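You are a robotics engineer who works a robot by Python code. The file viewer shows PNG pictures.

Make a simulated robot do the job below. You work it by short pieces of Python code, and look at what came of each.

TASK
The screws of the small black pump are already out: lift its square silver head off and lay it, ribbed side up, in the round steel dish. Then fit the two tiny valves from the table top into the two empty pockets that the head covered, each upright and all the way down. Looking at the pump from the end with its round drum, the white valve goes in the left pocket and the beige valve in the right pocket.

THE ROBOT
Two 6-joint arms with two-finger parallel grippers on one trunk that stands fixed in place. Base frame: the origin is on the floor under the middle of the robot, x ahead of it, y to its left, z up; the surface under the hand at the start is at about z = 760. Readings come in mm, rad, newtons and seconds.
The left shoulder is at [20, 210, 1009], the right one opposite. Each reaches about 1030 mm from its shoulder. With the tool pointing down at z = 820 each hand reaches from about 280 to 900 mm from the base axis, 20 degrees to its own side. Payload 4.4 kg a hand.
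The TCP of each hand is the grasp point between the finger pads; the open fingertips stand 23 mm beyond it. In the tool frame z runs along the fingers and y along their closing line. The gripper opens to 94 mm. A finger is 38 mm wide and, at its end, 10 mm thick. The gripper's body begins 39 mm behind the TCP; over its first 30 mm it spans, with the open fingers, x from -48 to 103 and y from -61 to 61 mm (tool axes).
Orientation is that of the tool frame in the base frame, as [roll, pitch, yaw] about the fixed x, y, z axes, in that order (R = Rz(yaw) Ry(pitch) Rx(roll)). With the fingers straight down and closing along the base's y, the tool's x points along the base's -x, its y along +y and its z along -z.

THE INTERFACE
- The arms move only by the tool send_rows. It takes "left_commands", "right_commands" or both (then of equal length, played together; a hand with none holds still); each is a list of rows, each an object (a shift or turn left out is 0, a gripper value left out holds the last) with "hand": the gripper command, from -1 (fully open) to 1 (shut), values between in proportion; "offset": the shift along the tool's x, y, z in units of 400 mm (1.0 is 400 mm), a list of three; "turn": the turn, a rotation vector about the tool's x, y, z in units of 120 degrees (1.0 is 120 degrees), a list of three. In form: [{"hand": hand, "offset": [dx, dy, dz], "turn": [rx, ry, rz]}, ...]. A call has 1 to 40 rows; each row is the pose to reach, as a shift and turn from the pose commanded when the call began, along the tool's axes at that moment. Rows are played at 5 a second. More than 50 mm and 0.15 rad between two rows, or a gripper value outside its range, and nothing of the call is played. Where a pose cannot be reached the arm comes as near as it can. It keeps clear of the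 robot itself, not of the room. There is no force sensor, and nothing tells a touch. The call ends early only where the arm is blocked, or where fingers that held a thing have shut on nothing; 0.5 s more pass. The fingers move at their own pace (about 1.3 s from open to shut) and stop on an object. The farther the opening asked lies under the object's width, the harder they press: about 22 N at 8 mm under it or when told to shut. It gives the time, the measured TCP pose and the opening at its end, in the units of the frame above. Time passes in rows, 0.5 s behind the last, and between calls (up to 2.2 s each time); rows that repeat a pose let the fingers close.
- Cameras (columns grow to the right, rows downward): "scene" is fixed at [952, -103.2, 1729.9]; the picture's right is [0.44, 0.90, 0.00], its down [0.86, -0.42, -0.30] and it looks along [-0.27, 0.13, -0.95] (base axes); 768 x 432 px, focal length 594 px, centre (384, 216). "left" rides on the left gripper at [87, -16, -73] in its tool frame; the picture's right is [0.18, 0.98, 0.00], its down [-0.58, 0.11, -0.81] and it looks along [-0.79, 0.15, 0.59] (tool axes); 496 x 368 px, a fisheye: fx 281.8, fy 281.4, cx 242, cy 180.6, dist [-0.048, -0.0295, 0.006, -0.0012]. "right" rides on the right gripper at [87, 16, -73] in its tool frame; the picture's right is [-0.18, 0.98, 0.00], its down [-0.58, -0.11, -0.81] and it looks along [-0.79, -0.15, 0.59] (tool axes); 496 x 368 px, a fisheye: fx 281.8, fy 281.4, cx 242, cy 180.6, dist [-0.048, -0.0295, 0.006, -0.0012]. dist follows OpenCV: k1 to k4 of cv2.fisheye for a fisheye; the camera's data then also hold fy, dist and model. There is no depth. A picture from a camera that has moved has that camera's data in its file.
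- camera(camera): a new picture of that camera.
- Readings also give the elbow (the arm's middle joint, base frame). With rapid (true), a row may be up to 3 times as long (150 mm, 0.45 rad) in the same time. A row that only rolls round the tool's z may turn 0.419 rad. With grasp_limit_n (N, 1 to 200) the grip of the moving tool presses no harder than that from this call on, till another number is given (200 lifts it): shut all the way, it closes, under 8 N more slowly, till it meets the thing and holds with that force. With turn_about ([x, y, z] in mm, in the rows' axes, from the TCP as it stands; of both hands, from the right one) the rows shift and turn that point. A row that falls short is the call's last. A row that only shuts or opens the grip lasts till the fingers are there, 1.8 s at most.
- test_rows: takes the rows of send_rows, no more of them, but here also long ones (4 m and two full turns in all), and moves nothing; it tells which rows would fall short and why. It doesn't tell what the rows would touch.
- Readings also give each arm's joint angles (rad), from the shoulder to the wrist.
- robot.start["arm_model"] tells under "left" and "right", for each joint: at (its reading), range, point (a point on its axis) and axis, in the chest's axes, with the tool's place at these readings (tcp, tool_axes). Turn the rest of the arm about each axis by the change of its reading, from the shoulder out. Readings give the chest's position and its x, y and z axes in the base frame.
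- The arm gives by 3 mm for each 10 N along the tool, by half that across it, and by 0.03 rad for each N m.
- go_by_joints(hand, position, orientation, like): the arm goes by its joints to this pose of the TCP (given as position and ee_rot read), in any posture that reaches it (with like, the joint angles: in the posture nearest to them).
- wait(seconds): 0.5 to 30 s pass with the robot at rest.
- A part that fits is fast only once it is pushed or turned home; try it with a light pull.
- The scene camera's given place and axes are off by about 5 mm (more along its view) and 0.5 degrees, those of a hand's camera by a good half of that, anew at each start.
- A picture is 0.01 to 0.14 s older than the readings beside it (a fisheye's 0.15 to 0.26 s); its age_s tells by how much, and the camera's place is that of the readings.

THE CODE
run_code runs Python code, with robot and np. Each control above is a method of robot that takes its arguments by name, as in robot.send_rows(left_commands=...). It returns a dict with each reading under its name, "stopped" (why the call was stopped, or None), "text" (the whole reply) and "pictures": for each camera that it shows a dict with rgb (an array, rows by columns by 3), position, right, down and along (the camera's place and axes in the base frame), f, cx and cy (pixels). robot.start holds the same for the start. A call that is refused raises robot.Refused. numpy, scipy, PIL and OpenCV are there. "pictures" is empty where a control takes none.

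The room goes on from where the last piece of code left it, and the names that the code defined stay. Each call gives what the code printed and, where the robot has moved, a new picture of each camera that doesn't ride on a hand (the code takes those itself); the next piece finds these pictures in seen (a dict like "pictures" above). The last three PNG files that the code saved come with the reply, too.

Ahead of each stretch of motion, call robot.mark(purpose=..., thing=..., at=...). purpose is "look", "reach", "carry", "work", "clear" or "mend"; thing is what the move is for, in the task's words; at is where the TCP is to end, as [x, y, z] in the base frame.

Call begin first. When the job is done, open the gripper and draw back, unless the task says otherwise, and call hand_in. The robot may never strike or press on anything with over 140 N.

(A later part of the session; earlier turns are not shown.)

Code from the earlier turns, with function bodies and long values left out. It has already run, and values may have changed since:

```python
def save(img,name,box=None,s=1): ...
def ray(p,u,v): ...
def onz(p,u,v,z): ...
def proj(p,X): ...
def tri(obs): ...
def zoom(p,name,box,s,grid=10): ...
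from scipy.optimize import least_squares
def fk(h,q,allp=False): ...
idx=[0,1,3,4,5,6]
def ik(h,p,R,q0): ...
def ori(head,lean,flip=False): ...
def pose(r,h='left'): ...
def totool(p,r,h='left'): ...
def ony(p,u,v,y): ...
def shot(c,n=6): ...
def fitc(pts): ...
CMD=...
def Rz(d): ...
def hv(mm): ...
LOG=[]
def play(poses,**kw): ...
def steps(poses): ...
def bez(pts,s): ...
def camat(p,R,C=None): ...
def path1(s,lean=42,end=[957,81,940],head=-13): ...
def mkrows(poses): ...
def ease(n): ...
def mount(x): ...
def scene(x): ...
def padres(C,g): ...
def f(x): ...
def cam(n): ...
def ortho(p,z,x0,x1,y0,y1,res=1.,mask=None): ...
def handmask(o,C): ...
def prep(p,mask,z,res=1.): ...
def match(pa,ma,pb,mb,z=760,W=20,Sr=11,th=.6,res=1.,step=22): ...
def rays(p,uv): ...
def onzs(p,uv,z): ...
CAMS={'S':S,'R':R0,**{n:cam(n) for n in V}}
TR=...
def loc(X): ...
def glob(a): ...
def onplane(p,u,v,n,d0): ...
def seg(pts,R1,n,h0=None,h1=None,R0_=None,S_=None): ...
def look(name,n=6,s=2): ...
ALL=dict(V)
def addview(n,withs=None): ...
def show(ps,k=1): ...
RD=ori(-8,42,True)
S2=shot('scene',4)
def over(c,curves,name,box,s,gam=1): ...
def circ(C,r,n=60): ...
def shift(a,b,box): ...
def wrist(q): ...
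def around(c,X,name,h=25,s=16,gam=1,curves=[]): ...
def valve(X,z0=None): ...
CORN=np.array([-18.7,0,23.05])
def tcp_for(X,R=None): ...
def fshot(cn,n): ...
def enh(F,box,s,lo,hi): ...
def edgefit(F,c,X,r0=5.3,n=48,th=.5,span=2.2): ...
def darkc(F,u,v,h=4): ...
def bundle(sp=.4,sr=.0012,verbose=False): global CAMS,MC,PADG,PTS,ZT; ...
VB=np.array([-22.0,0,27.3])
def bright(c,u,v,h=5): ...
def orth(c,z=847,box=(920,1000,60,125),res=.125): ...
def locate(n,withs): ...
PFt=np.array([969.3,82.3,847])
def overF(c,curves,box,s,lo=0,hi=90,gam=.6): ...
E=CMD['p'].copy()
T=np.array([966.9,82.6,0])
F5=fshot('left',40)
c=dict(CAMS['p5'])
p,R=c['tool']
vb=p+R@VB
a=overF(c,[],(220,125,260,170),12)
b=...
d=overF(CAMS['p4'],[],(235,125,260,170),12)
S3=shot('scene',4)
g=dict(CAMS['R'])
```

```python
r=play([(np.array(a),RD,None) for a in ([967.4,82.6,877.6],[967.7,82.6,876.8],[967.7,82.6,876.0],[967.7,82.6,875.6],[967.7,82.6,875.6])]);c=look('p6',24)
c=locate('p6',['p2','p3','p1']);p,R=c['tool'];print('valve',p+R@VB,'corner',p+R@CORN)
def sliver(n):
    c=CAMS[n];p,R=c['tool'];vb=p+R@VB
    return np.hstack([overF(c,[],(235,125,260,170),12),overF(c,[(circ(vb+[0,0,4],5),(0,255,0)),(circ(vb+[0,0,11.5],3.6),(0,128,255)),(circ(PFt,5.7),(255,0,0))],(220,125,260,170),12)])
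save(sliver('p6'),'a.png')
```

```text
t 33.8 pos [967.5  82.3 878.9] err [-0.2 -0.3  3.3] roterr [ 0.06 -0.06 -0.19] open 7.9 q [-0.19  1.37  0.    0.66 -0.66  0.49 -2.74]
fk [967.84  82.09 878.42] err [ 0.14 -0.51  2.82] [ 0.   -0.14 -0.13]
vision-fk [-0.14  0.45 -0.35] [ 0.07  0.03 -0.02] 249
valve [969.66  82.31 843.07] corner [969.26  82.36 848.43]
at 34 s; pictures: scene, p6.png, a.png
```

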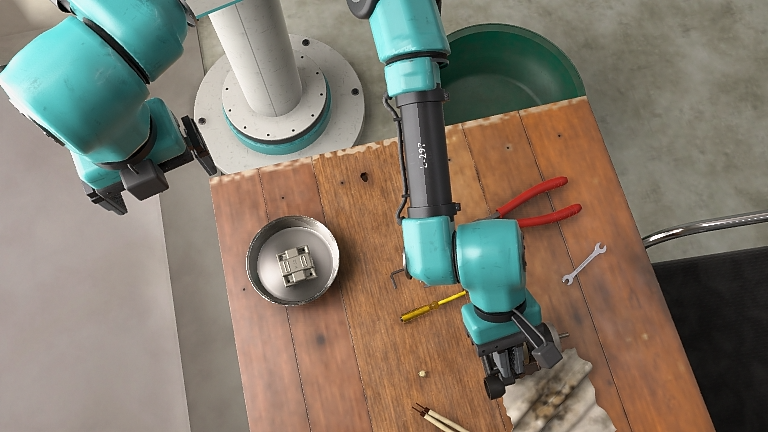

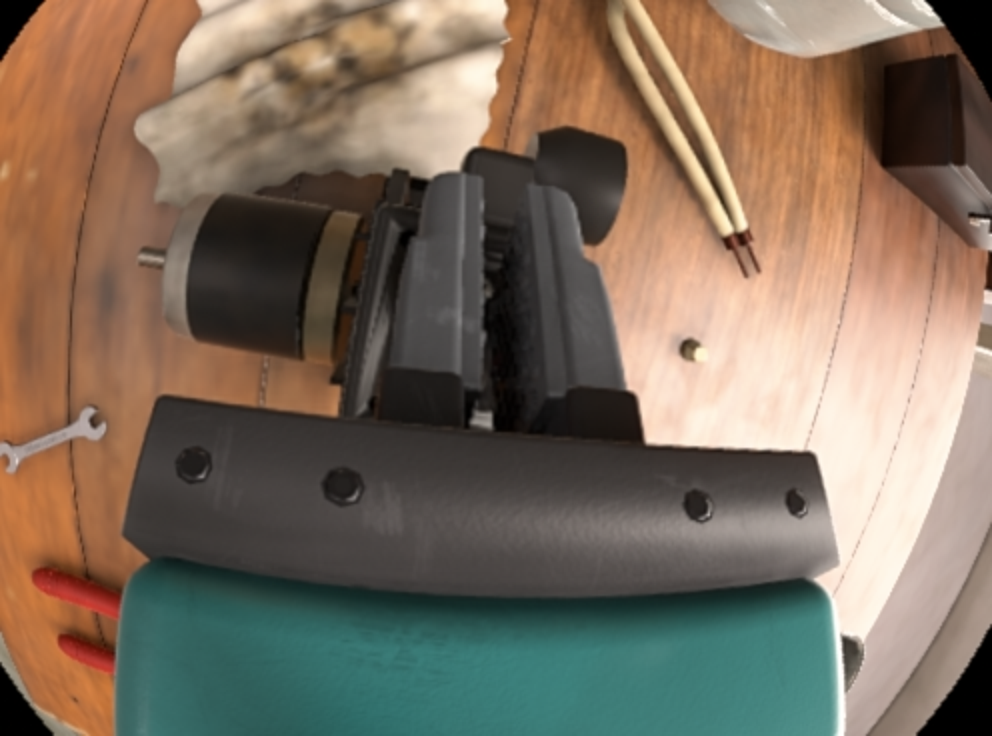

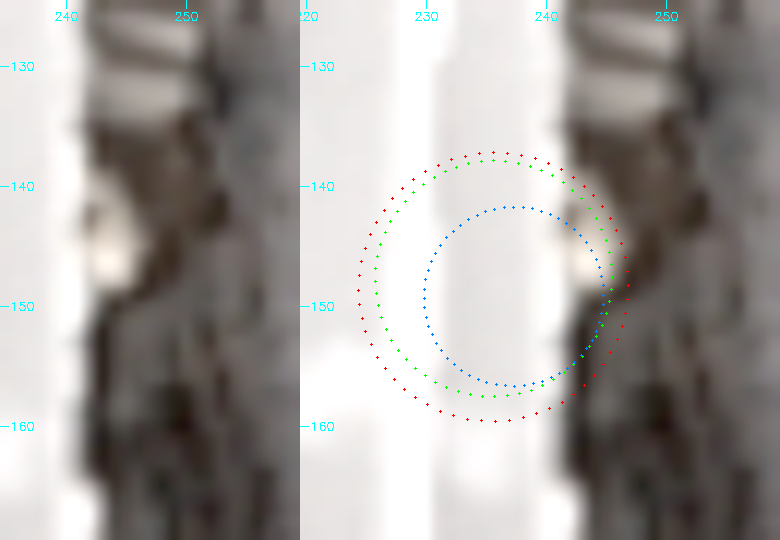

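```python
T=np.array([967.5,82.6,879.2])
robot.mark(purpose='clear',thing='white valve',at=[967.5,82.6,900.])
r=play([(T,RD,None),(T,RD,hv(24))]);c=look('p7',30)
c=locate('p7',['p2','p3','p1']);p,R=c['tool'];print('corner',p+R@CORN)
def seat(n,P_,zb=843,hi=160,h=20,s=13):
    c=CAMS[n];u,v=proj(c,P_)[0].round().astype(int);box=(u-h,v-h,u+h,v+h);vb=np.r_[P_[:2],zb]
    return np.hstack([overF(c,[],box,s,0,hi),overF(c,[(circ(vb+[0,0,4],5),(0,255,0)),(circ(vb+[0,0,11.3],3.6),(0,128,255)),(circ(P_,5.7),(255,0,0))],box,s,0,hi)])
PNt=np.array([947.7,87.2,847])
save(np.vstack([seat('p7',PFt),seat('p7',PNt,hi=70)]),'a.png')
```

```text
t 34.5 pos [967.5  82.7 879.1] err [ 0.   0.1 -0.1] roterr [ 0.06 -0.06 -0.19] open 23.7 q [-0.19  1.37  0.    0.67 -0.66  0.49 -2.74]
fk [967.88  83.97 878.27] err [ 0.38  1.37 -0.93] [ 0.14 -0.16 -0.13]
vision-fk [-0.19 -1.05 -0.04] [-0.04  0.07 -0.02] 255
corner [969.25  82.76 848.59]
at 35 s; pictures: scene, p7.png, a.png
```

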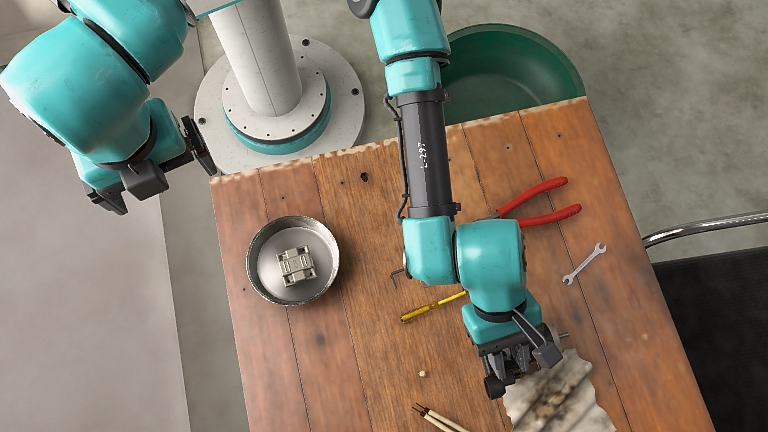

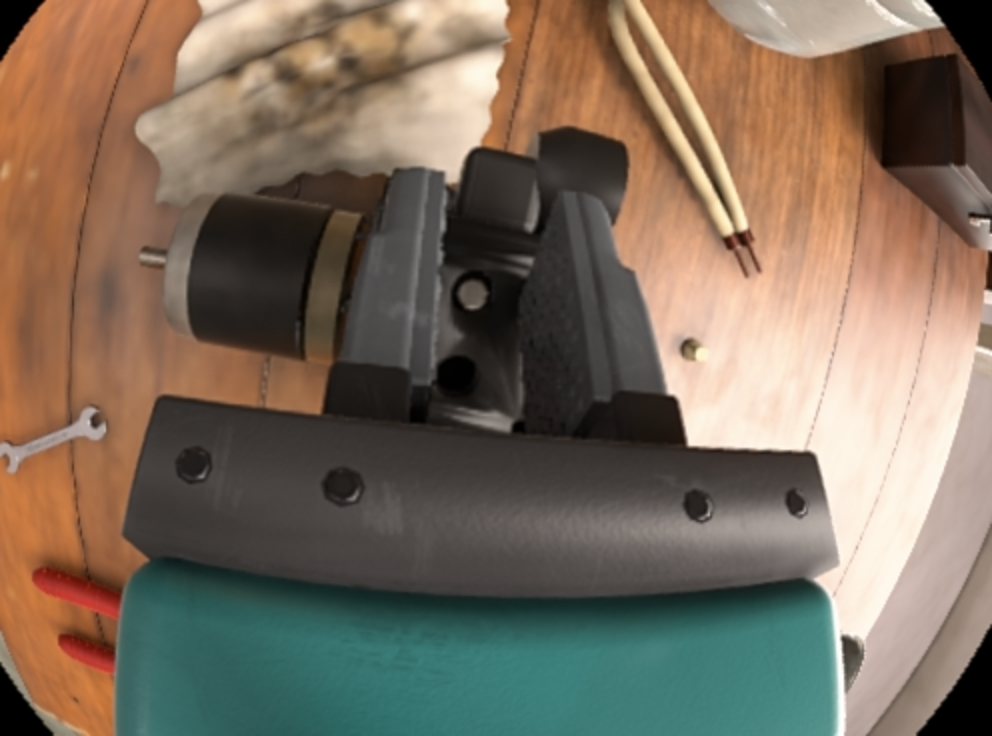

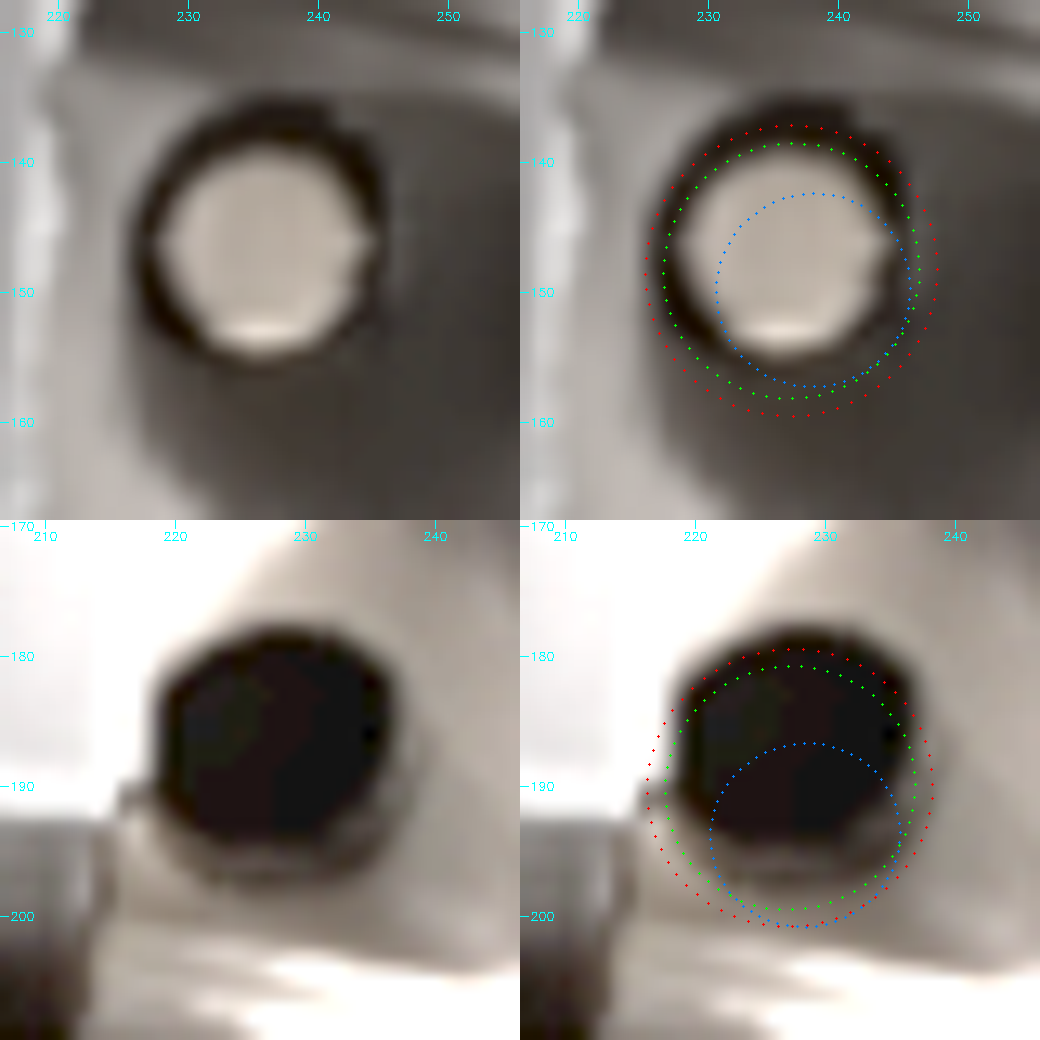

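```python
E=CMD['p'].copy();B=PTS['bcap'];TB=tcp_for([B[0],B[1],ZT+6.3]);A=np.r_[TB[:2]+[1,4],866.]
robot.mark(purpose='reach',thing='beige valve',at=list(map(float,TB)))
ps=seg([E,E+[0,0,40],E+[0,0,45],A+[8,30,65],A+[0,5,25],A],RD,12,S_=[.025,.075,.15,.25,.36,.47,.58,.69,.8,.9,.97,1,1]);show(ps)
r=play(ps);c=look('b1',30)
c=locate('b1',['p2','p1','w1','w2','S'])
S4=shot('scene',4);g=dict(CAMS['S']);g['rgb']=S4['rgb'];print('pump shift',shift(S2,S4,(515,300,575,370)))
u,v=proj(c,(PFt+PNt)/2)[0].astype(int);print(u,v)
box=(max(u-40,0),v-55,u+50,v+55)
save(overF(c,[],box,9,0,255,.55),'a.png')
```

```text
0 [967.5   82.59 883.99] [-0.19  1.36  0.    0.66 -0.65  0.5  -2.74] 0.0
1 [967.41  82.31 892.37] [-0.2   1.35  0.    0.66 -0.64  0.52 -2.75] 0.0
2 [966.87  80.54 902.37] [-0.2   1.34  0.    0.66 -0.63  0.53 -2.75] 0.0
3 [964.99  74.42 911.6 ] [-0.22  1.33  0.    0.67 -0.64  0.53 -2.74] 0.0
4 [961.23  62.21 917.02] [-0.23  1.32  0.    0.7  -0.67  0.53 -2.7 ] 0.0
5 [956.04  45.3  917.75] [-0.25  1.31  0.    0.74 -0.72  0.52 -2.64] 0.0
6 [950.13  26.   913.79] [-0.27  1.31  0.    0.78 -0.78  0.5  -2.56] 0.0
7 [944.43   7.19 905.29] [-0.28  1.32  0.    0.81 -0.84  0.48 -2.48] 0.0
8 [939.86  -8.32 892.88] [-0.29  1.33  0.    0.83 -0.9   0.47 -2.41] 0.0
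9 [937.27 -17.88 879.44] [-0.29  1.35  0.    0.84 -0.94  0.45 -2.36] 0.0
10 [936.49 -21.67 869.87] [-0.29  1.36  0.    0.84 -0.97  0.44 -2.33] 0.0
11 [936.42 -22.61 866.  ] [-0.29  1.36  0.    0.84 -0.97  0.44 -2.32] 0.0
12 [936.42 -22.61 866.  ] [-0.29  1.36  0.    0.84 -0.97  0.44 -2.32] 0.0
steps (np.float64(21.40489546785643), 2.894483904696565e-17) maxdq 0.08 every row is in reach
t 37.3 pos [936.8 -21.5 865. ] err [ 0.38  1.11 -1.  ] roterr [ 0.06 -0.06 -0.19] open 23.9 q [-0.29  1.36  0.    0.85 -0.99  0.43 -2.31]
fk [935.83 -22.63 863.76] err [-0.59 -0.02 -2.24] [ 0.11 -0.09 -0.16]
vision-fk [0.54 0.5  1.06] [-0.03 -0.06  0.07] 66
pump shift (0.982, array([-0.38,  0.33, -0.63, -0.34]), array([ 0.02, -0.08]))
36 122
at 37 s; pictures: scene, b1.png, a.png
```

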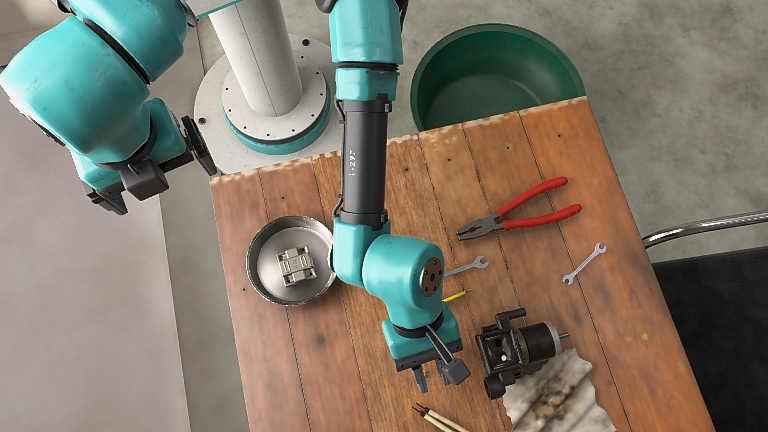

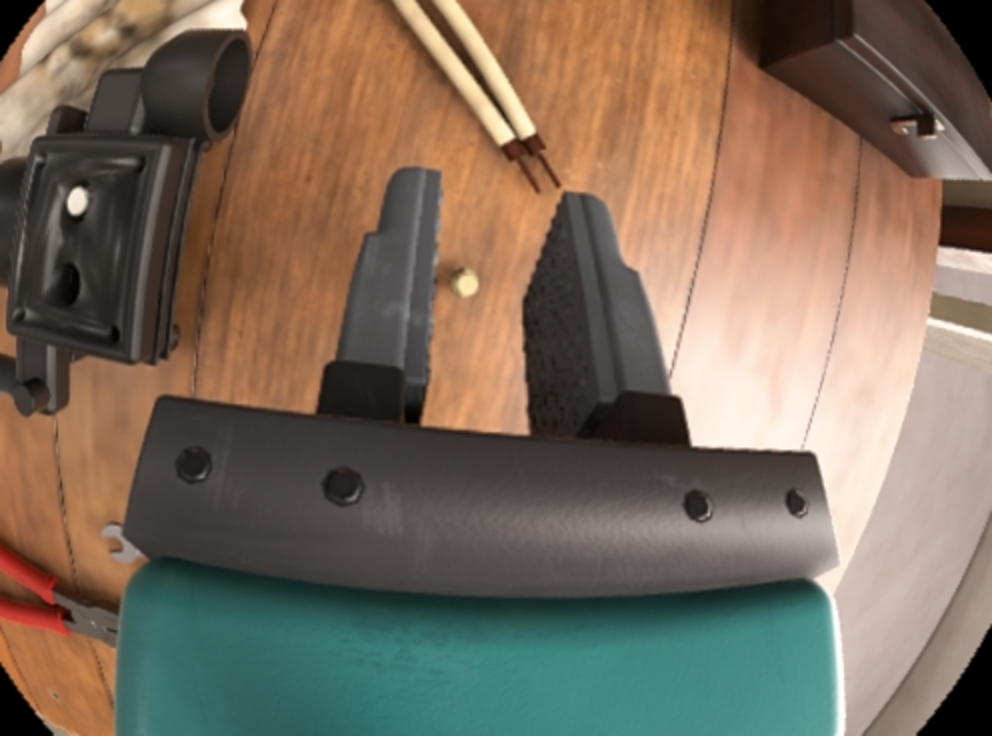

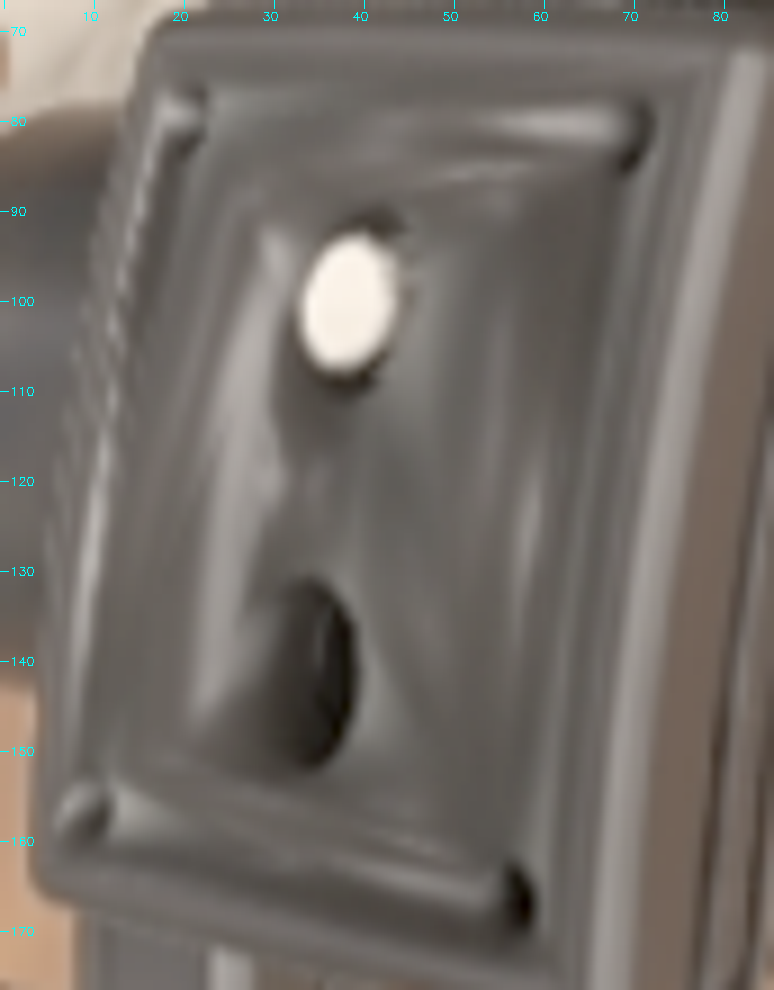

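```python
def brightc(F,u,v,h=4):
    g=F.astype(float).mean(2);u0,v0=int(round(u)),int(round(v));w=g[v0-h:v0+h+1,u0-h:u0+h+1];t=(w.max()+np.percentile(w,30))/2
    m=np.clip((w-t)/(w.max()-t)*2+.5,0,1);yy,xx=np.mgrid[-h:h+1,-h:h+1];return (u0+(m*xx).sum()/m.sum(),v0+(m*yy).sum()/m.sum())
cb=CAMS['b1'];R4=shot('right',20)
o=[(cb,*brightc(cb['rgb'],38,100,10)),(CAMS['p7'],235.9,146.8),(CAMS['S'],*brightc(S4['rgb'],503,357,5))]
print([a[1:] for a in o],tri(o),tri(o[:2]),tri([o[0],o[2]]))
CW=tri(o)[0]
for k,uv in dict(b1=(9,157),b3=(19.5,80),b4=(69,81.5),b2=(56,167)).items(): print(k,[onz(cb,*uv,z) for z in (847,848.5)])
print(tri([(cb,9,157),(CAMS['p1'],*TR['b1']['p1'])]),tri([(cb,19.5,80),(CAMS['p1'],*TR['b3']['p1'])]))
def rimfit(obs,x0):
    def f(x): return np.concatenate([np.linalg.norm(onzs(c,uv,x[2])[:,:2]-x[:2],axis=1)-x[3] for c,uv in obs])
    s=least_squares(f,x0);return s.x,s.fun
print(rimfit([(cb,[(34,130.5),(37.5,133.5),(39.4,141),(38,148),(33.5,152.5)]),(CAMS['p7'],[(218.5,182),(222,178.8),(228,177.3),(234,178.7),(237,182),(238.5,189),(234,197),(226,198)]),(CAMS['p1'],[(165,154.3),(171,156.5),(174.2,164),(171.5,171),(165,174),(159,156.5)])],[948,87,847,5.5]))
g=dict(CAMS['S']);g['rgb']=S4['rgb'];a=around(g,CW,None,20,13,.6)
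g=dict(CAMS['R']);g['rgb']=R4['rgb'];b=around(g,CW,None,20,13,.6,[(circ(CW,3.6,12),(255,0,0))])
save(np.vstack([np.hstack([a,b]),np.hstack([around(cb,CW,None,20,13,1,[(circ(CW,3.9,40),(255,0,0))]),around(CAMS['p7'],CW,None,20,13,.6,[(circ(CW,3.9,40),(255,0,0))])])]),'a.png')
```

```text
[(np.float64(38.164224299065424), np.float64(100.05932710280373)), (235.9, 146.8), (np.float64(503.3783497053045), np.float64(357.4288408644401))] (array([970.39,  82.82, 848.11]), [0.17, 0.25, 0.37]) (array([970.26,  82.65, 848.11]), [0.07, 0.07]) (array([970.57,  83.36, 847.04]), [0.09, 0.09])
b1 [array([941.96, 109.98, 847.  ]), array([942.08, 108.6 , 848.5 ])]
b3 [array([985.16, 100.66, 847.  ]), array([984.77,  99.39, 848.5 ])]
b4 [array([976.93,  62.25, 847.  ]), array([976.63,  61.43, 848.5 ])]
b2 [array([934.15,  71.85, 847.  ]), array([934.36,  70.92, 848.5 ])]
(array([942.16, 106.86, 850.43]), [0.07, 0.07]) (array([983.95,  97.24, 851.09]), [0.15, 0.15])
(array([948.73,  86.95, 848.39,   5.7 ]), array([ 0.23, -0.04, -0.34, -0.21,  0.14,  0.35,  0.41,  0.34,  0.41,
        0.12, -0.26, -0.3 , -0.76, -0.6 , -0.16,  0.2 ,  0.58,  0.72,
       -0.82]))
at 37 s; pictures: a.png
```

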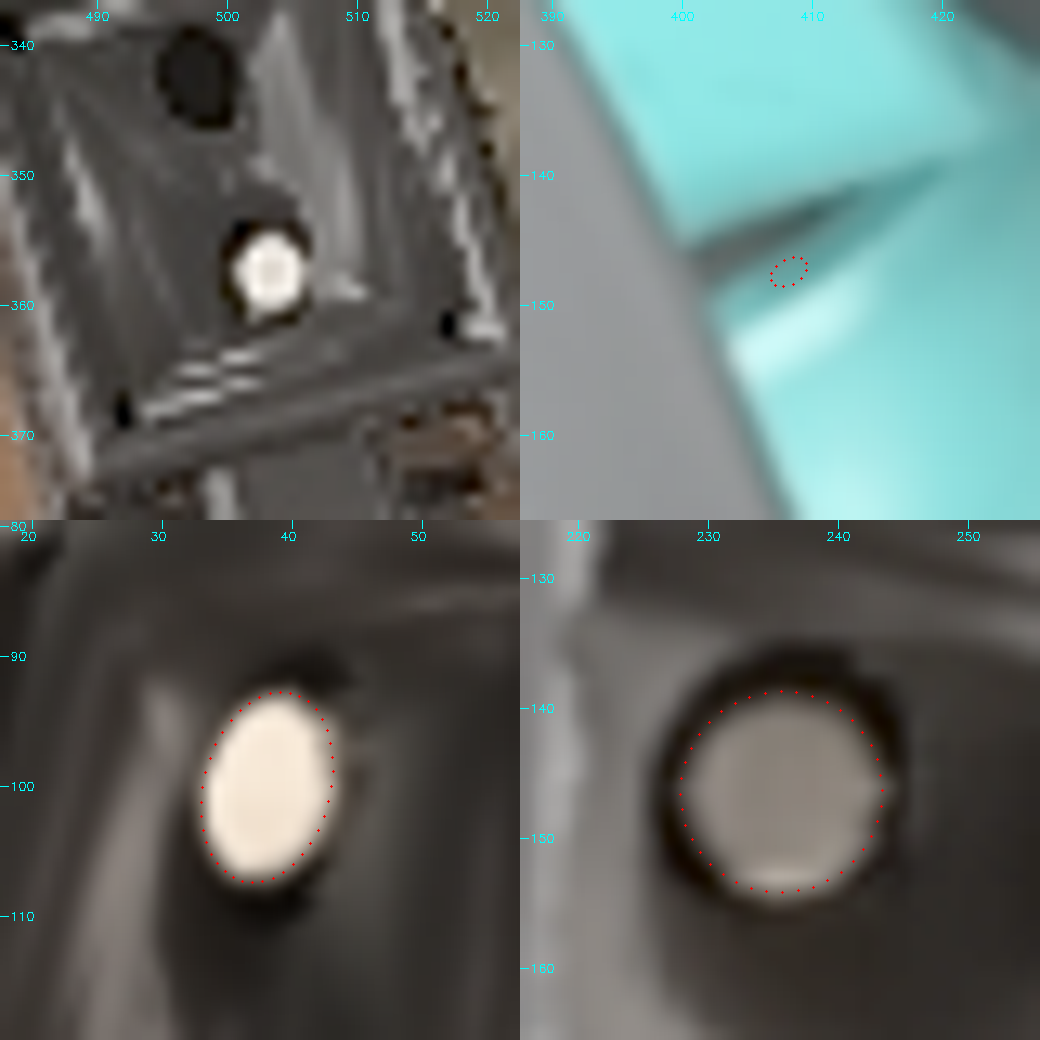

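```python
print(rimfit([(cb,[(34,130.5),(37.5,133.5),(39.4,141),(38,148),(33.5,152.5)]),(CAMS['p7'],[(218.5,182),(222,178.8),(228,177.3),(234,178.7),(237,182),(238.5,189),(234,197),(226,198)])],[948,87,847,5.5]))
for box in [(474,325,500,378),(495,305,530,335),(482,372,518,400),(535,318,572,362)]: print(shift(S2,S4,box))
uv=brightc(cb['rgb'],233,141,7);print(uv,onz(cb,*uv,B[2]),B)
E=CMD['p'].copy();TB=tcp_for([B[0],B[1],ZT+6.3])
ps=seg([E,TB+[0,0,35],TB],RD,9,S_=[.08,.22,.4,.58,.74,.86,.94,.98,1]);print(steps(ps))
r=play(ps);c=look('b2',16)
c=locate('b2',['b1','w1','w2','w3','p2']);p,R=c['tool'];print('corner',p+R@CORN)
over(c,valve(B)+[([p+R@(CORN+[0,y,0]) for y in np.linspace(-10,10,11)],(255,255,0))],'a.png',(200,110,280,190),12,.6);
```

```text
(array([949.06,  87.12, 848.39,   5.71]), array([-0.06, -0.15, -0.17,  0.12,  0.46,  0.01,  0.03,  0.  ,  0.21,
        0.06, -0.08,  0.05, -0.48]))
(0.93, array([1.22, 0.85, 0.35, 0.06]), array([0.23, 0.51]))
(0.969, array([ 0.49,  1.6 , -0.74, -0.29]), array([-0.06,  0.36]))
(0.976, array([ 1.  ,  0.28, -0.23,  0.16]), array([0.5 , 0.39]))
(0.992, array([-0.98,  1.54, -0.4 , -0.6 ]), array([ 0.07, -0.18]))
(np.float64(233.56047938133895), np.float64(141.9429681964492)) [936.53 -27.58 770.32] [936.93 -26.82 770.32]
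(np.float64(12.785093822523196), 0.0)
t 39.4 pos [934.6 -26.1 794.3] err [-0.82  0.51 -1.12] roterr [ 0.06 -0.06 -0.07] open 23.9 q [-0.26  1.45  0.    0.84 -1.15  0.37 -2.16]
fk [933.9  -26.76 793.85] err [-1.52 -0.15 -1.57] [ 0.04 -0.04 -0.13]
vision-fk [0.82 0.36 0.88] [ 0.02 -0.04 -0.01] 55
corner [936.27 -26.58 765.09]
at 39 s; pictures: scene, b2.png, a.png
```

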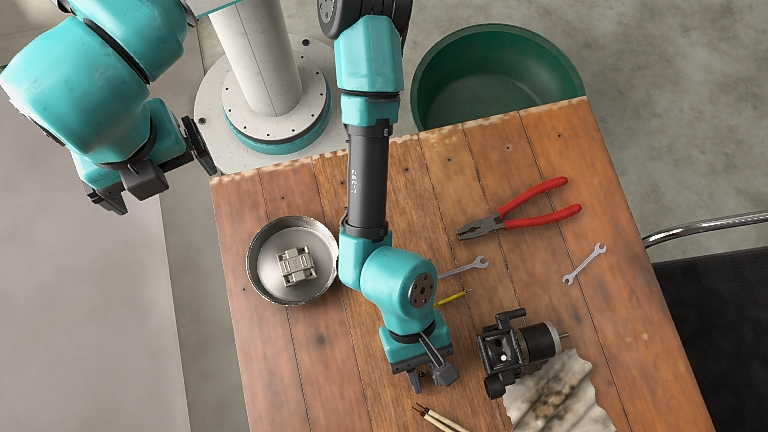

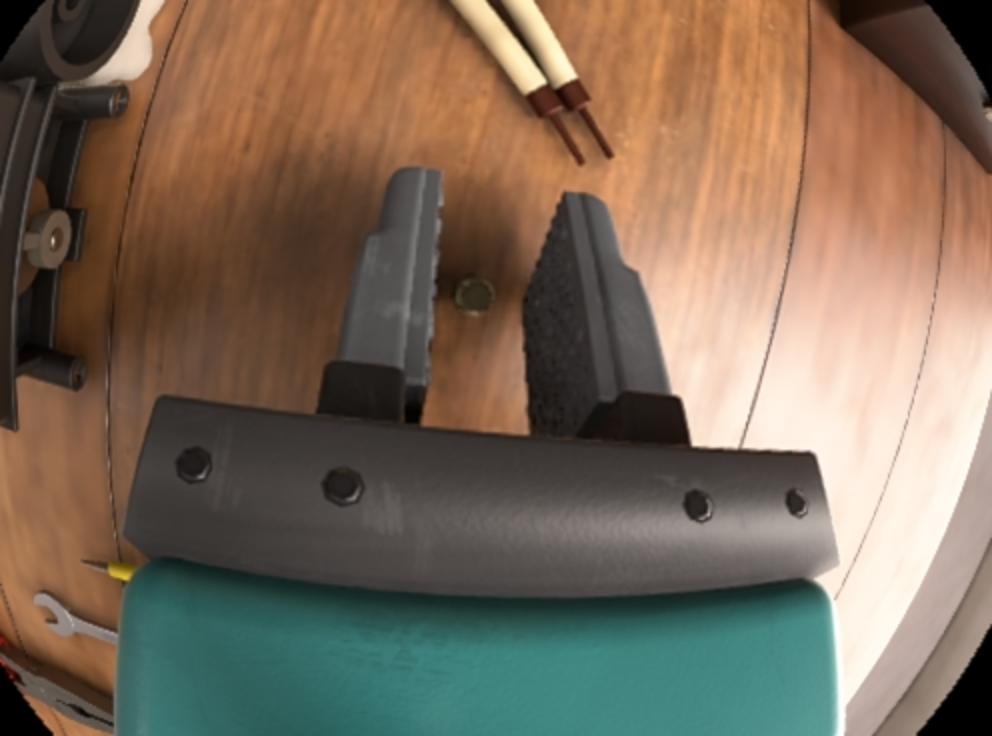

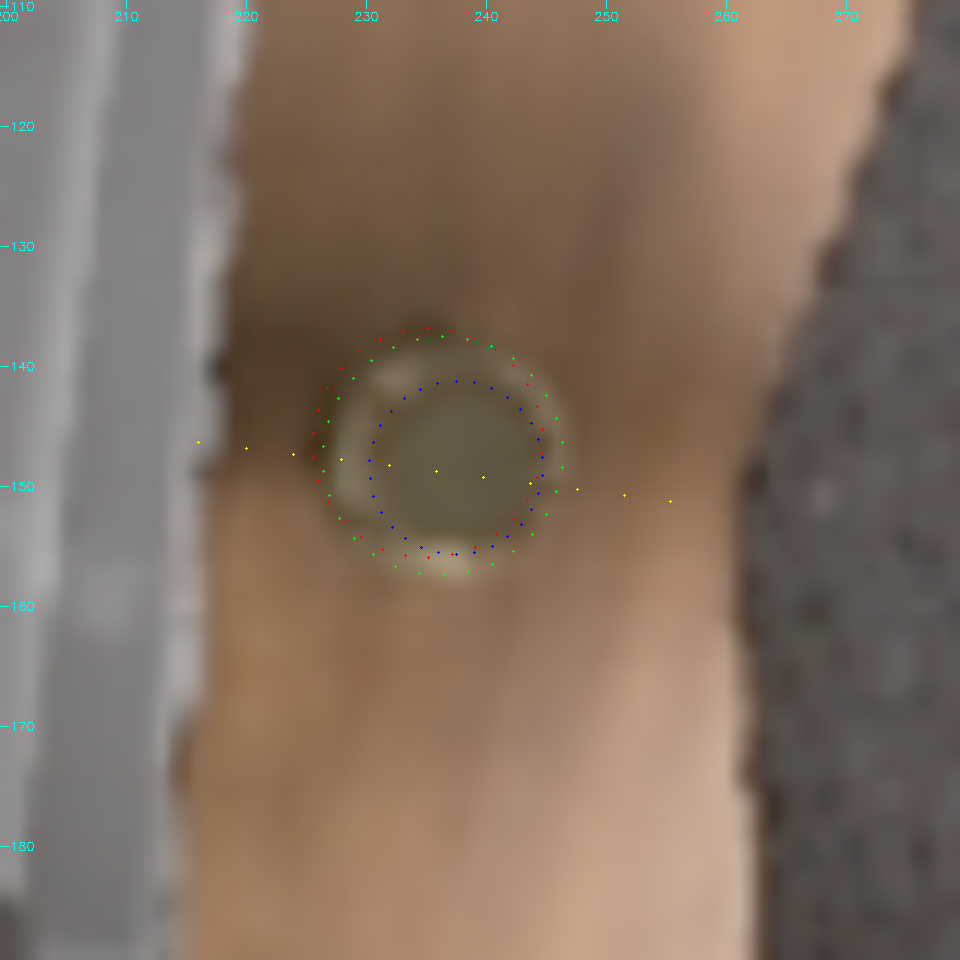

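```python
r=play([(CMD['p'],RD,1.0)],grasp_limit_n=14);c=look('b3',20)
c=locate('b3',['b1','b2','w1','w2','p2']);p,R=c['tool'];print('corner',p+R@CORN)
VB2=R.T@(np.r_[B[:2],ZT]-p);print(VB2);VB2[1]=0
def sliver(n,P_=None,hi=120):
    c=CAMS[n];p,R=c['tool'];vb=p+R@VB2
    return np.hstack([overF(c,[],(235,125,260,170),12,0,hi),overF(c,[(circ(vb+[0,0,4],5),(0,255,0)),(circ(vb+[0,0,11.3],3.6),(0,128,255))]+([] if P_ is None else [(circ(P_,5.7),(255,0,0))]),(220,125,260,170),12,0,hi)])
save(sliver('b3'),'a.png')
```

```text
t 40.6 pos [934.6 -26.1 794.3] err [-0.82  0.51 -1.12] roterr [ 0.06 -0.06 -0.07] open 7.9 q [-0.26  1.45  0.    0.84 -1.15  0.37 -2.16]
fk [933.99 -26.81 794.01] err [-1.43 -0.2  -1.41] [ 0.04 -0.07 -0.11]
vision-fk [0.66 0.65 0.4 ] [ 0.02 -0.03 -0.04] 83
corner [936.21 -26.35 764.77]
[-21.66   0.38  27.5 ]
at 41 s; pictures: scene, b3.png, a.png
```

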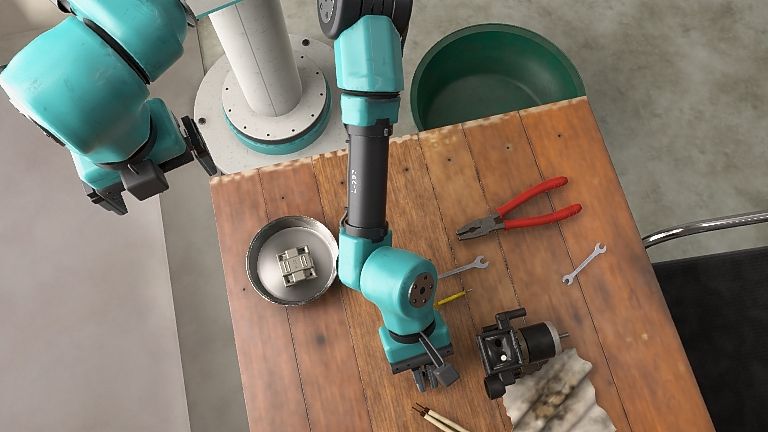

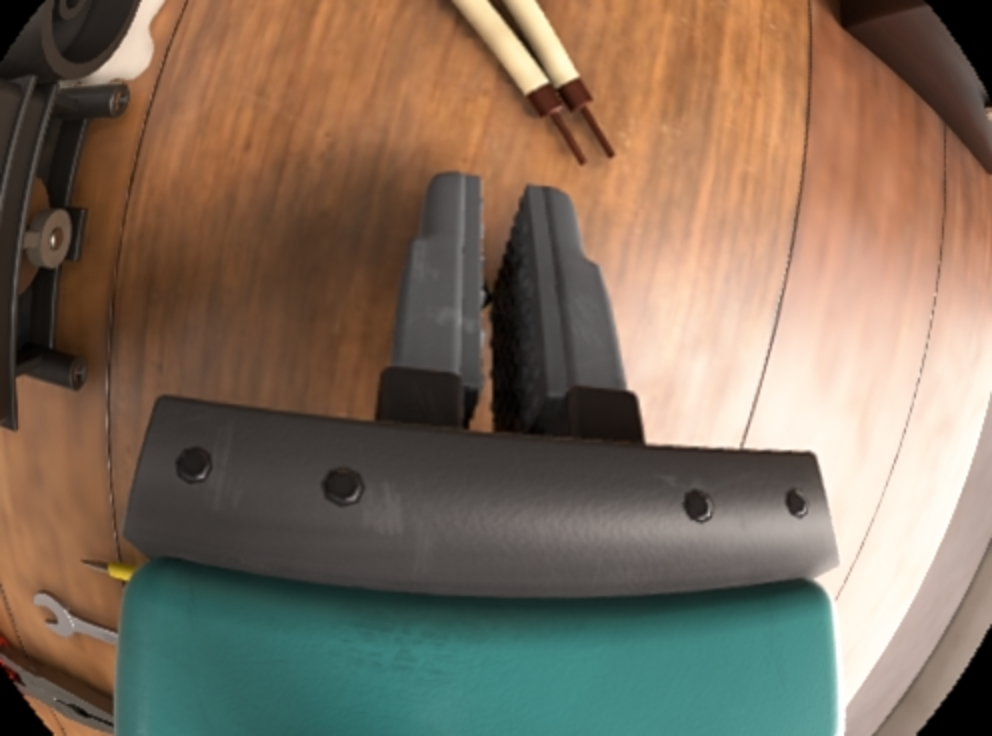

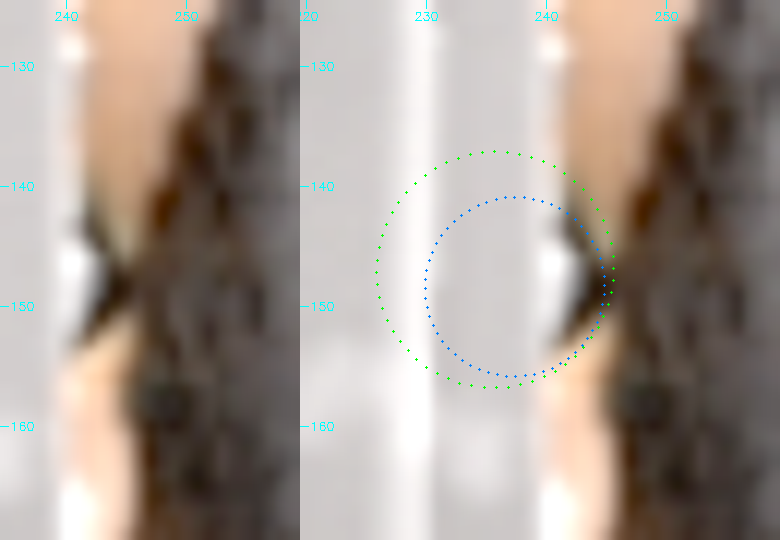

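```python
PNt=np.array([949.05,87.15,848.4]);E=CMD['p'].copy()
T=PNt+[-.3,0,4]-RD@VB2;print(T)
robot.mark(purpose='carry',thing='beige valve',at=list(map(float,T+[0,0,-8])))
ps=seg([E,E+[0,0,90],E+[0,5,135],T+[-2,-15,40],T+[0,0,22],T],RD,16,S_=[.012,.045,.1,.17,.25,.33,.41,.49,.57,.65,.73,.81,.88,.94,.98,1,1]);show(ps)
r=play(ps);c=look('q1',24)
c=locate('q1',['p2','p1','p7','v4']);p,R=c['tool'];print('valve',p+R@VB2,'fk valve',ALL['q1']['fk'][0]+ALL['q1']['fk'][1]@VB2)
save(sliver('q1',PNt,90),'a.png')
a,b=orth(CAMS['p6'],848.4,box=(925,1000,70,125),res=.1),orth(CAMS['q1'],848.4,box=(925,1000,70,125),res=.1)
save(np.hstack([a,b]),'b.png')
```

```text
[946.47  87.47 887.33]
0 [935.42 -26.6  800.76] [-0.26  1.45  0.    0.83 -1.11  0.38 -2.2 ] 0.0
1 [935.43 -26.44 814.76] [-0.27  1.43  0.    0.84 -1.09  0.39 -2.22] 0.0
2 [935.5  -25.39 835.91] [-0.28  1.4   0.    0.85 -1.05  0.41 -2.25] 0.0
3 [935.77 -22.02 858.91] [-0.29  1.37  0.    0.85 -1.    0.43 -2.3 ] 0.0
4 [936.39 -14.8  879.96] [-0.29  1.34  0.    0.86 -0.96  0.44 -2.34] 0.0
5 [937.36  -4.01 895.73] [-0.29  1.31  0.    0.87 -0.92  0.45 -2.38] 0.0
6 [938.64   9.72 906.59] [-0.28  1.29  0.    0.88 -0.89  0.45 -2.42] 0.0
7 [940.13  25.29 913.04] [-0.26  1.27  0.    0.89 -0.87  0.45 -2.45] 0.0
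8 [941.69  41.36 915.61] [-0.25  1.25  0.    0.9  -0.86  0.44 -2.48] 0.0
9 [943.2   56.5  914.89] [-0.23  1.24  0.    0.91 -0.84  0.44 -2.51] 0.0
10 [944.51  69.4  911.46] [-0.22  1.24  0.    0.91 -0.83  0.42 -2.52] 0.0
11 [945.53  79.05 905.91] [-0.2   1.24  0.    0.92 -0.83  0.41 -2.53] 0.0
12 [946.12  84.43 899.74] [-0.19  1.24  0.    0.92 -0.84  0.4  -2.53] 0.0
13 [946.39  86.81 893.76] [-0.19  1.25  0.    0.92 -0.85  0.39 -2.53] 0.0
14 [946.46  87.41 889.51] [-0.18  1.25  0.    0.93 -0.86  0.39 -2.52] 0.0
15 [946.47  87.47 887.33] [-0.18  1.25  0.    0.93 -0.86  0.38 -2.51] 0.0
16 [946.47  87.47 887.33] [-0.18  1.25  0.    0.93 -0.86  0.38 -2.51] 0.0
steps (np.float64(23.24706940507262), 2.894483904696565e-17) maxdq 0.05 every row is in reach
t 44.1 pos [946.1  86.6 886.2] err [-0.37 -0.87 -1.13] roterr [ 0.06 -0.06 -0.07] open 7.9 q [-0.18  1.25  0.    0.94 -0.89  0.37 -2.48]
fk [945.16  86.11 886.19] err [-1.31 -1.36 -1.14] [-0.02 -0.12 -0.02]
vision-fk [0.25 0.01 0.88] [ 0.09  0.02 -0.1 ] 328
valve [947.75  85.83 852.15] fk valve [947.51  85.77 851.27]
at 44 s; pictures: scene, q1.png, a.png, b.png
```

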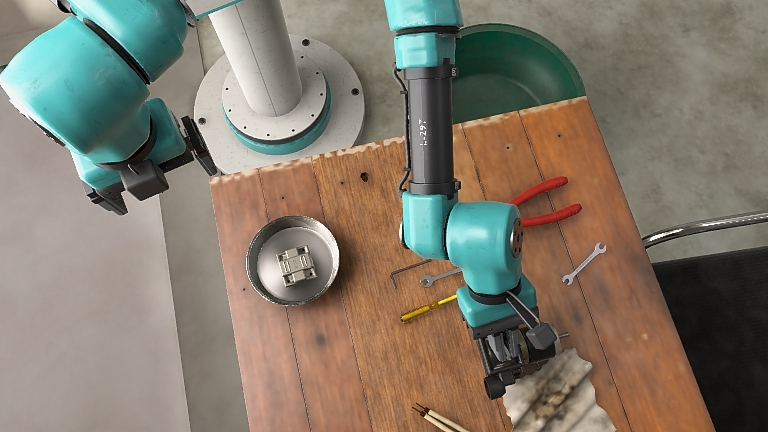

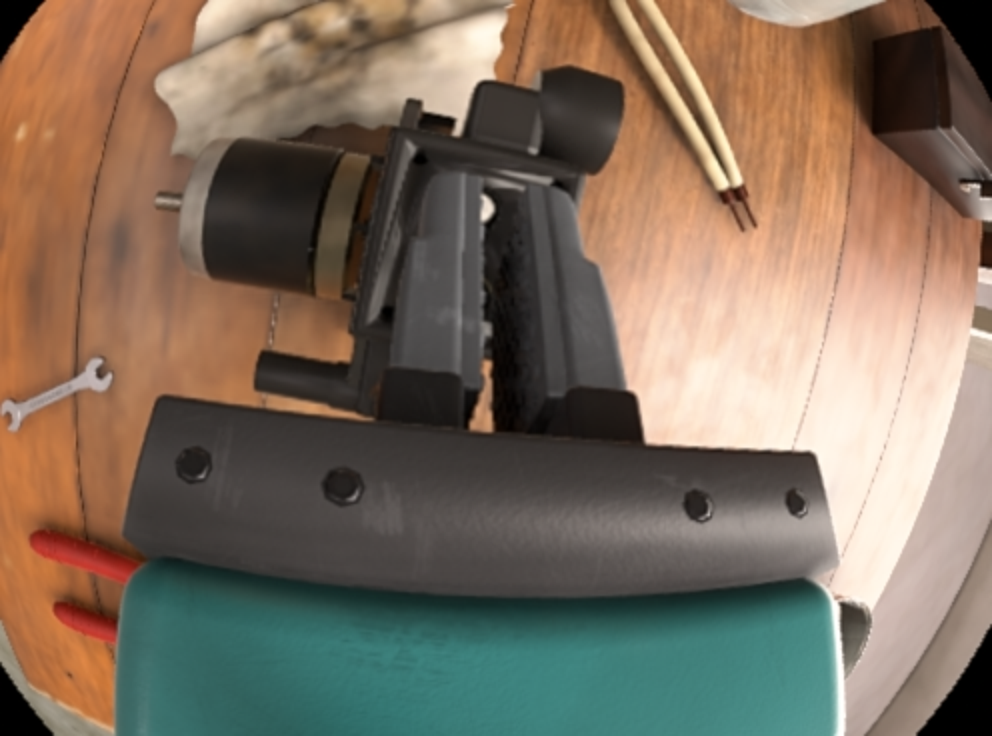

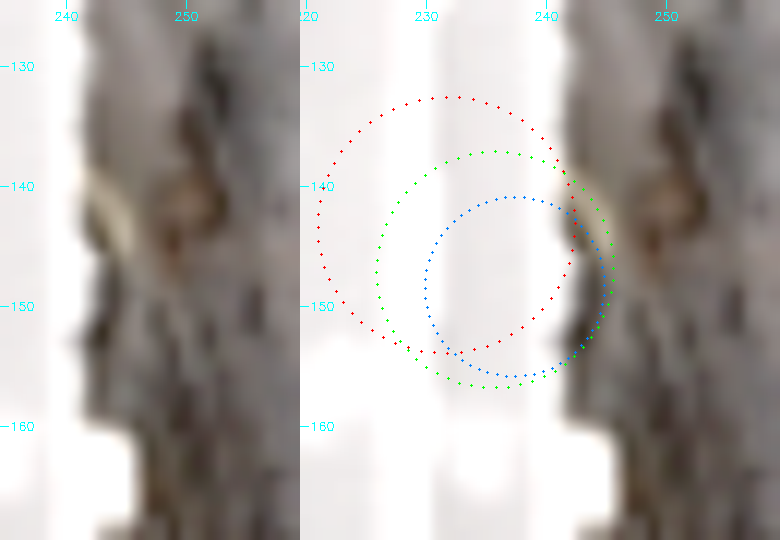

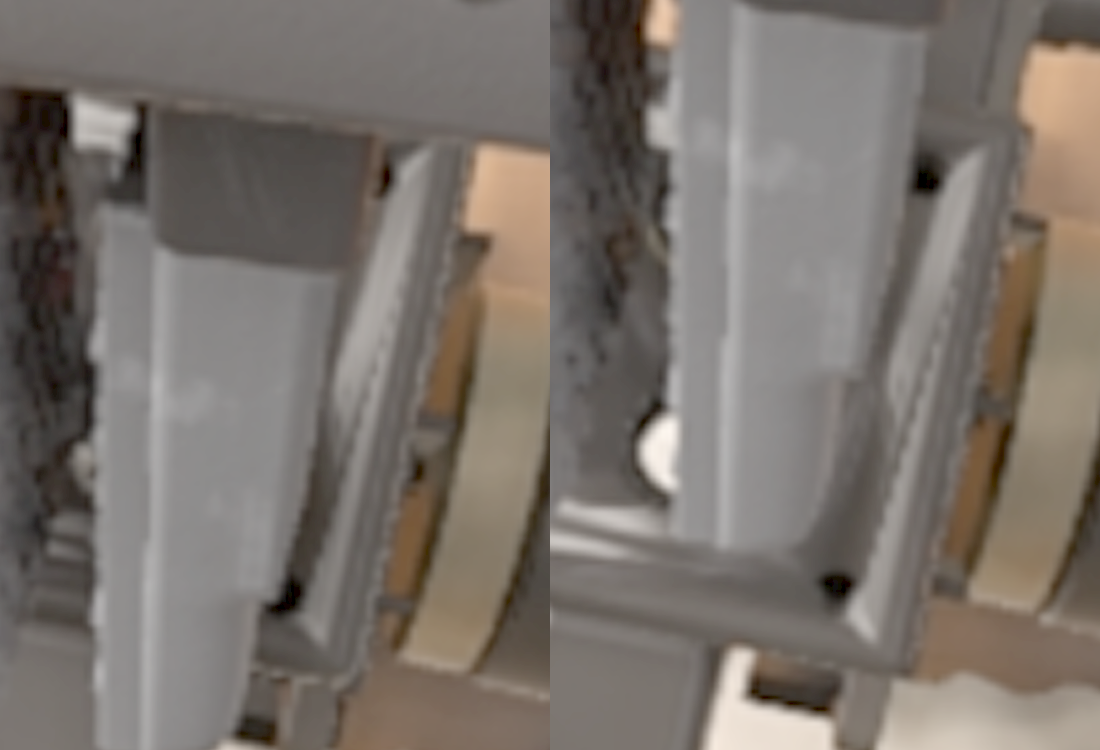

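```python
prev=None
for cp_,cR_,r_ in LOG:
    q=np.array(r_['left_joint angles']);qc,e=ik('left',cp_,cR_,q)
    print(r_['t'],'dcmd',None if prev is None else np.round((qc-prev)[idx]*1000),'err',np.round((q-qc)[idx]*1000,1),fk('left',q)[0]-cp_);prev=qc
q=CMD['q'];p_,R_=fk('left',q)
for i in idx:
    q2=q.copy();q2[i]+=.001;a,b=fk('left',q2);print(i,a+b@VB2-p_-R_@VB2)
```

```text
4.1 dcmd None err [  2.7  -2.9  13.   -6.2 -11.2   4.8] [-1.04  1.41 -2.68]
6.8 dcmd [  -45.   313.  -344.   -33.  -214. -1111.] err [  0.   -2.1   7.6 -11.5  -6.4   8.6] [-0.    0.04  0.02]
8.5 dcmd [  32.   46.   56.  -73. -101.   67.] err [ 0.6 -0.9  7.  -6.7 -6.3  4.3] [-0.43 -0.27 -1.32]
9.7 dcmd [-0.  0. -0.  0.  0. -0.] err [ 0.6 -0.9  7.  -8.7 -6.3  4.3] [-0.33 -0.19 -1.16]
11.2 dcmd [-14. -29. -16.  35.  45. -32.] err [ 0.4  0.5  0.8  1.3 -3.  -5.9] [ 0.08 -0.13 -0.66]
15.0 dcmd [ -211.  -169.  1021. -1705.    89.  2077.] err [-1.5 -1.1 -1.   4.9 -6.2 -4. ] [-0.24 -1.08  0.75]
16.3 dcmd [ 12.  28. -11. -35.   9.  28.] err [ 0.8 -1.3 -0.4  0.8 -5.3 -3.1] [0.17 0.14 0.37]
17.0 dcmd [ 1.  2. -1. -2.  1.  2.] err [-0.  -1.3  3.4 -1.8 -2.   2.1] [-1.36  0.   -0.26]
18.2 dcmd [-26. -66.  14.  96. -27. -84.] err [ 2.7 -0.3  3.7 -5.8 -4.5  3.2] [-1.33  0.85 -1.76]
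20.4 dcmd [  74.  109. -359.  341. -140. -459.] err [  0.2  -2.3  -0.5   8.4   1.6 -10.8] [0.82 1.62 1.62]
22.2 dcmd [  35.  114. -180.  117.  -33. -158.] err [  1.3   3.8  -9.1  13.6  -1.9 -16.5] [ 2.15  1.19 -0.62]
23.5 dcmd [ 13.  28. -12. -55.  -4.  48.] err [ 1.6 -0.5  2.9 -6.6  1.   3.9] [-0.46  0.9  -0.87]
24.5 dcmd [-0. -0.  0.  0. -0. -0.] err [ 1.6 -0.5  2.9 -6.6  1.   3.9] [-0.46  0.9  -0.87]
27.7 dcmd [   65.     1.  -480.  1054.   115. -1185.] err [ -1.7   4.1 -10.4   9.9   7.6  -9.5] [ 0.2  -1.03  0.06]
29.5 dcmd [  39.   38. -100.  103.   26. -137.] err [ 0.7 -1.3  3.7 -0.7 -1.2 -1.5] [-0.36  0.47 -0.58]
30.8 dcmd [  3.   5.  10. -13. -14.  14.] err [-1.6 -3.2  0.6 -1.2  2.6 -1.3] [ 0.05 -0.26  2.94]
31.6 dcmd [ -1. -11.  15.  -5.  -3.   7.] err [-0.5  0.2  8.2 -7.9 -3.9  8.1] [-1.02 -1.53 -2.73]
32.7 dcmd [ 2.  5.  1. -6. -6.  6.] err [-0.4 -4.3  7.9 -6.9 -4.5  5.3] [-0.23 -0.21  1.35]
33.8 dcmd [  1.   8. -12.   6.   3.  -7.] err [-1.4 -3.3  1.1  1.6 -0.2 -3. ] [ 0.14 -0.51  2.82]
34.5 dcmd [-2. -5.  2.  2.  3. -1.] err [ 2.2 -0.2  3.  -4.4 -5.4 -0.6] [ 0.38  1.37 -0.93]
37.3 dcmd [-100.   -4.  179. -318.  -59.  414.] err [  2.   -0.8   9.7 -17.1  -7.3  13.6] [-0.59 -0.02 -2.24]
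39.4 dcmd [  34.   95.  -18. -145.  -62.  134.] err [  2.5  -4.8  17.6 -29.   -8.3  27.1] [-1.52 -0.15 -1.57]
40.6 dcmd [ 0. -0.  0. -0. -0.  0.] err [  2.5  -4.8  17.6 -31.   -8.3  29.1] [-1.43 -0.2  -1.41]
44.1 dcmd [  75. -207.  103.  255.    8. -324.] err [  0.5  -3.7  16.1 -26.3 -10.1  27.4] [-1.31 -1.36 -1.14]
0 [ 0.06  0.87 -0.32]
1 [-0.19 -0.28 -0.88]
3 [-0.29 -0.11 -0.46]
4 [-0.06 -0.03 -0.08]
5 [-0.11  0.14 -0.1 ]
6 [-0.   -0.02  0.  ]
at 44 s; pictures: none, as the robot has not moved
```

```python
PNt=np.array([948.55,87.15,848.4])
T=CMD['p']+[.8,1.05,-1.5]
robot.mark(purpose='work',thing='beige valve',at=[float(T[0]),float(T[1]),879.5])
r=play([(T,RD,None),(T,RD,None)]);c=look('q2',16)
c=locate('q2',['p2','p1','p7','q1']);p,R=c['tool'];print('valve',p+R@VB2,'fk valve',ALL['q2']['fk'][0]+ALL['q2']['fk'][1]@VB2)
```

```text
t 44.7 pos [946.2  88.  883.8] err [-1.07 -0.52 -2.03] roterr [ 0.06 -0.06 -0.07] open 7.9 q [-0.18  1.25  0.    0.94 -0.89  0.37 -2.49]
fk [945.53  87.31 884.13] err [-1.74 -1.21 -1.7 ] [ 0.11 -0.07 -0.11]
vision-fk [-0.28 -0.87  0.15] [-0.05 -0.01 -0.01] 348
valve [947.58  86.16 849.35] fk valve [947.85  87.06 849.2 ]
at 45 s; pictures: scene, q2.png
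```

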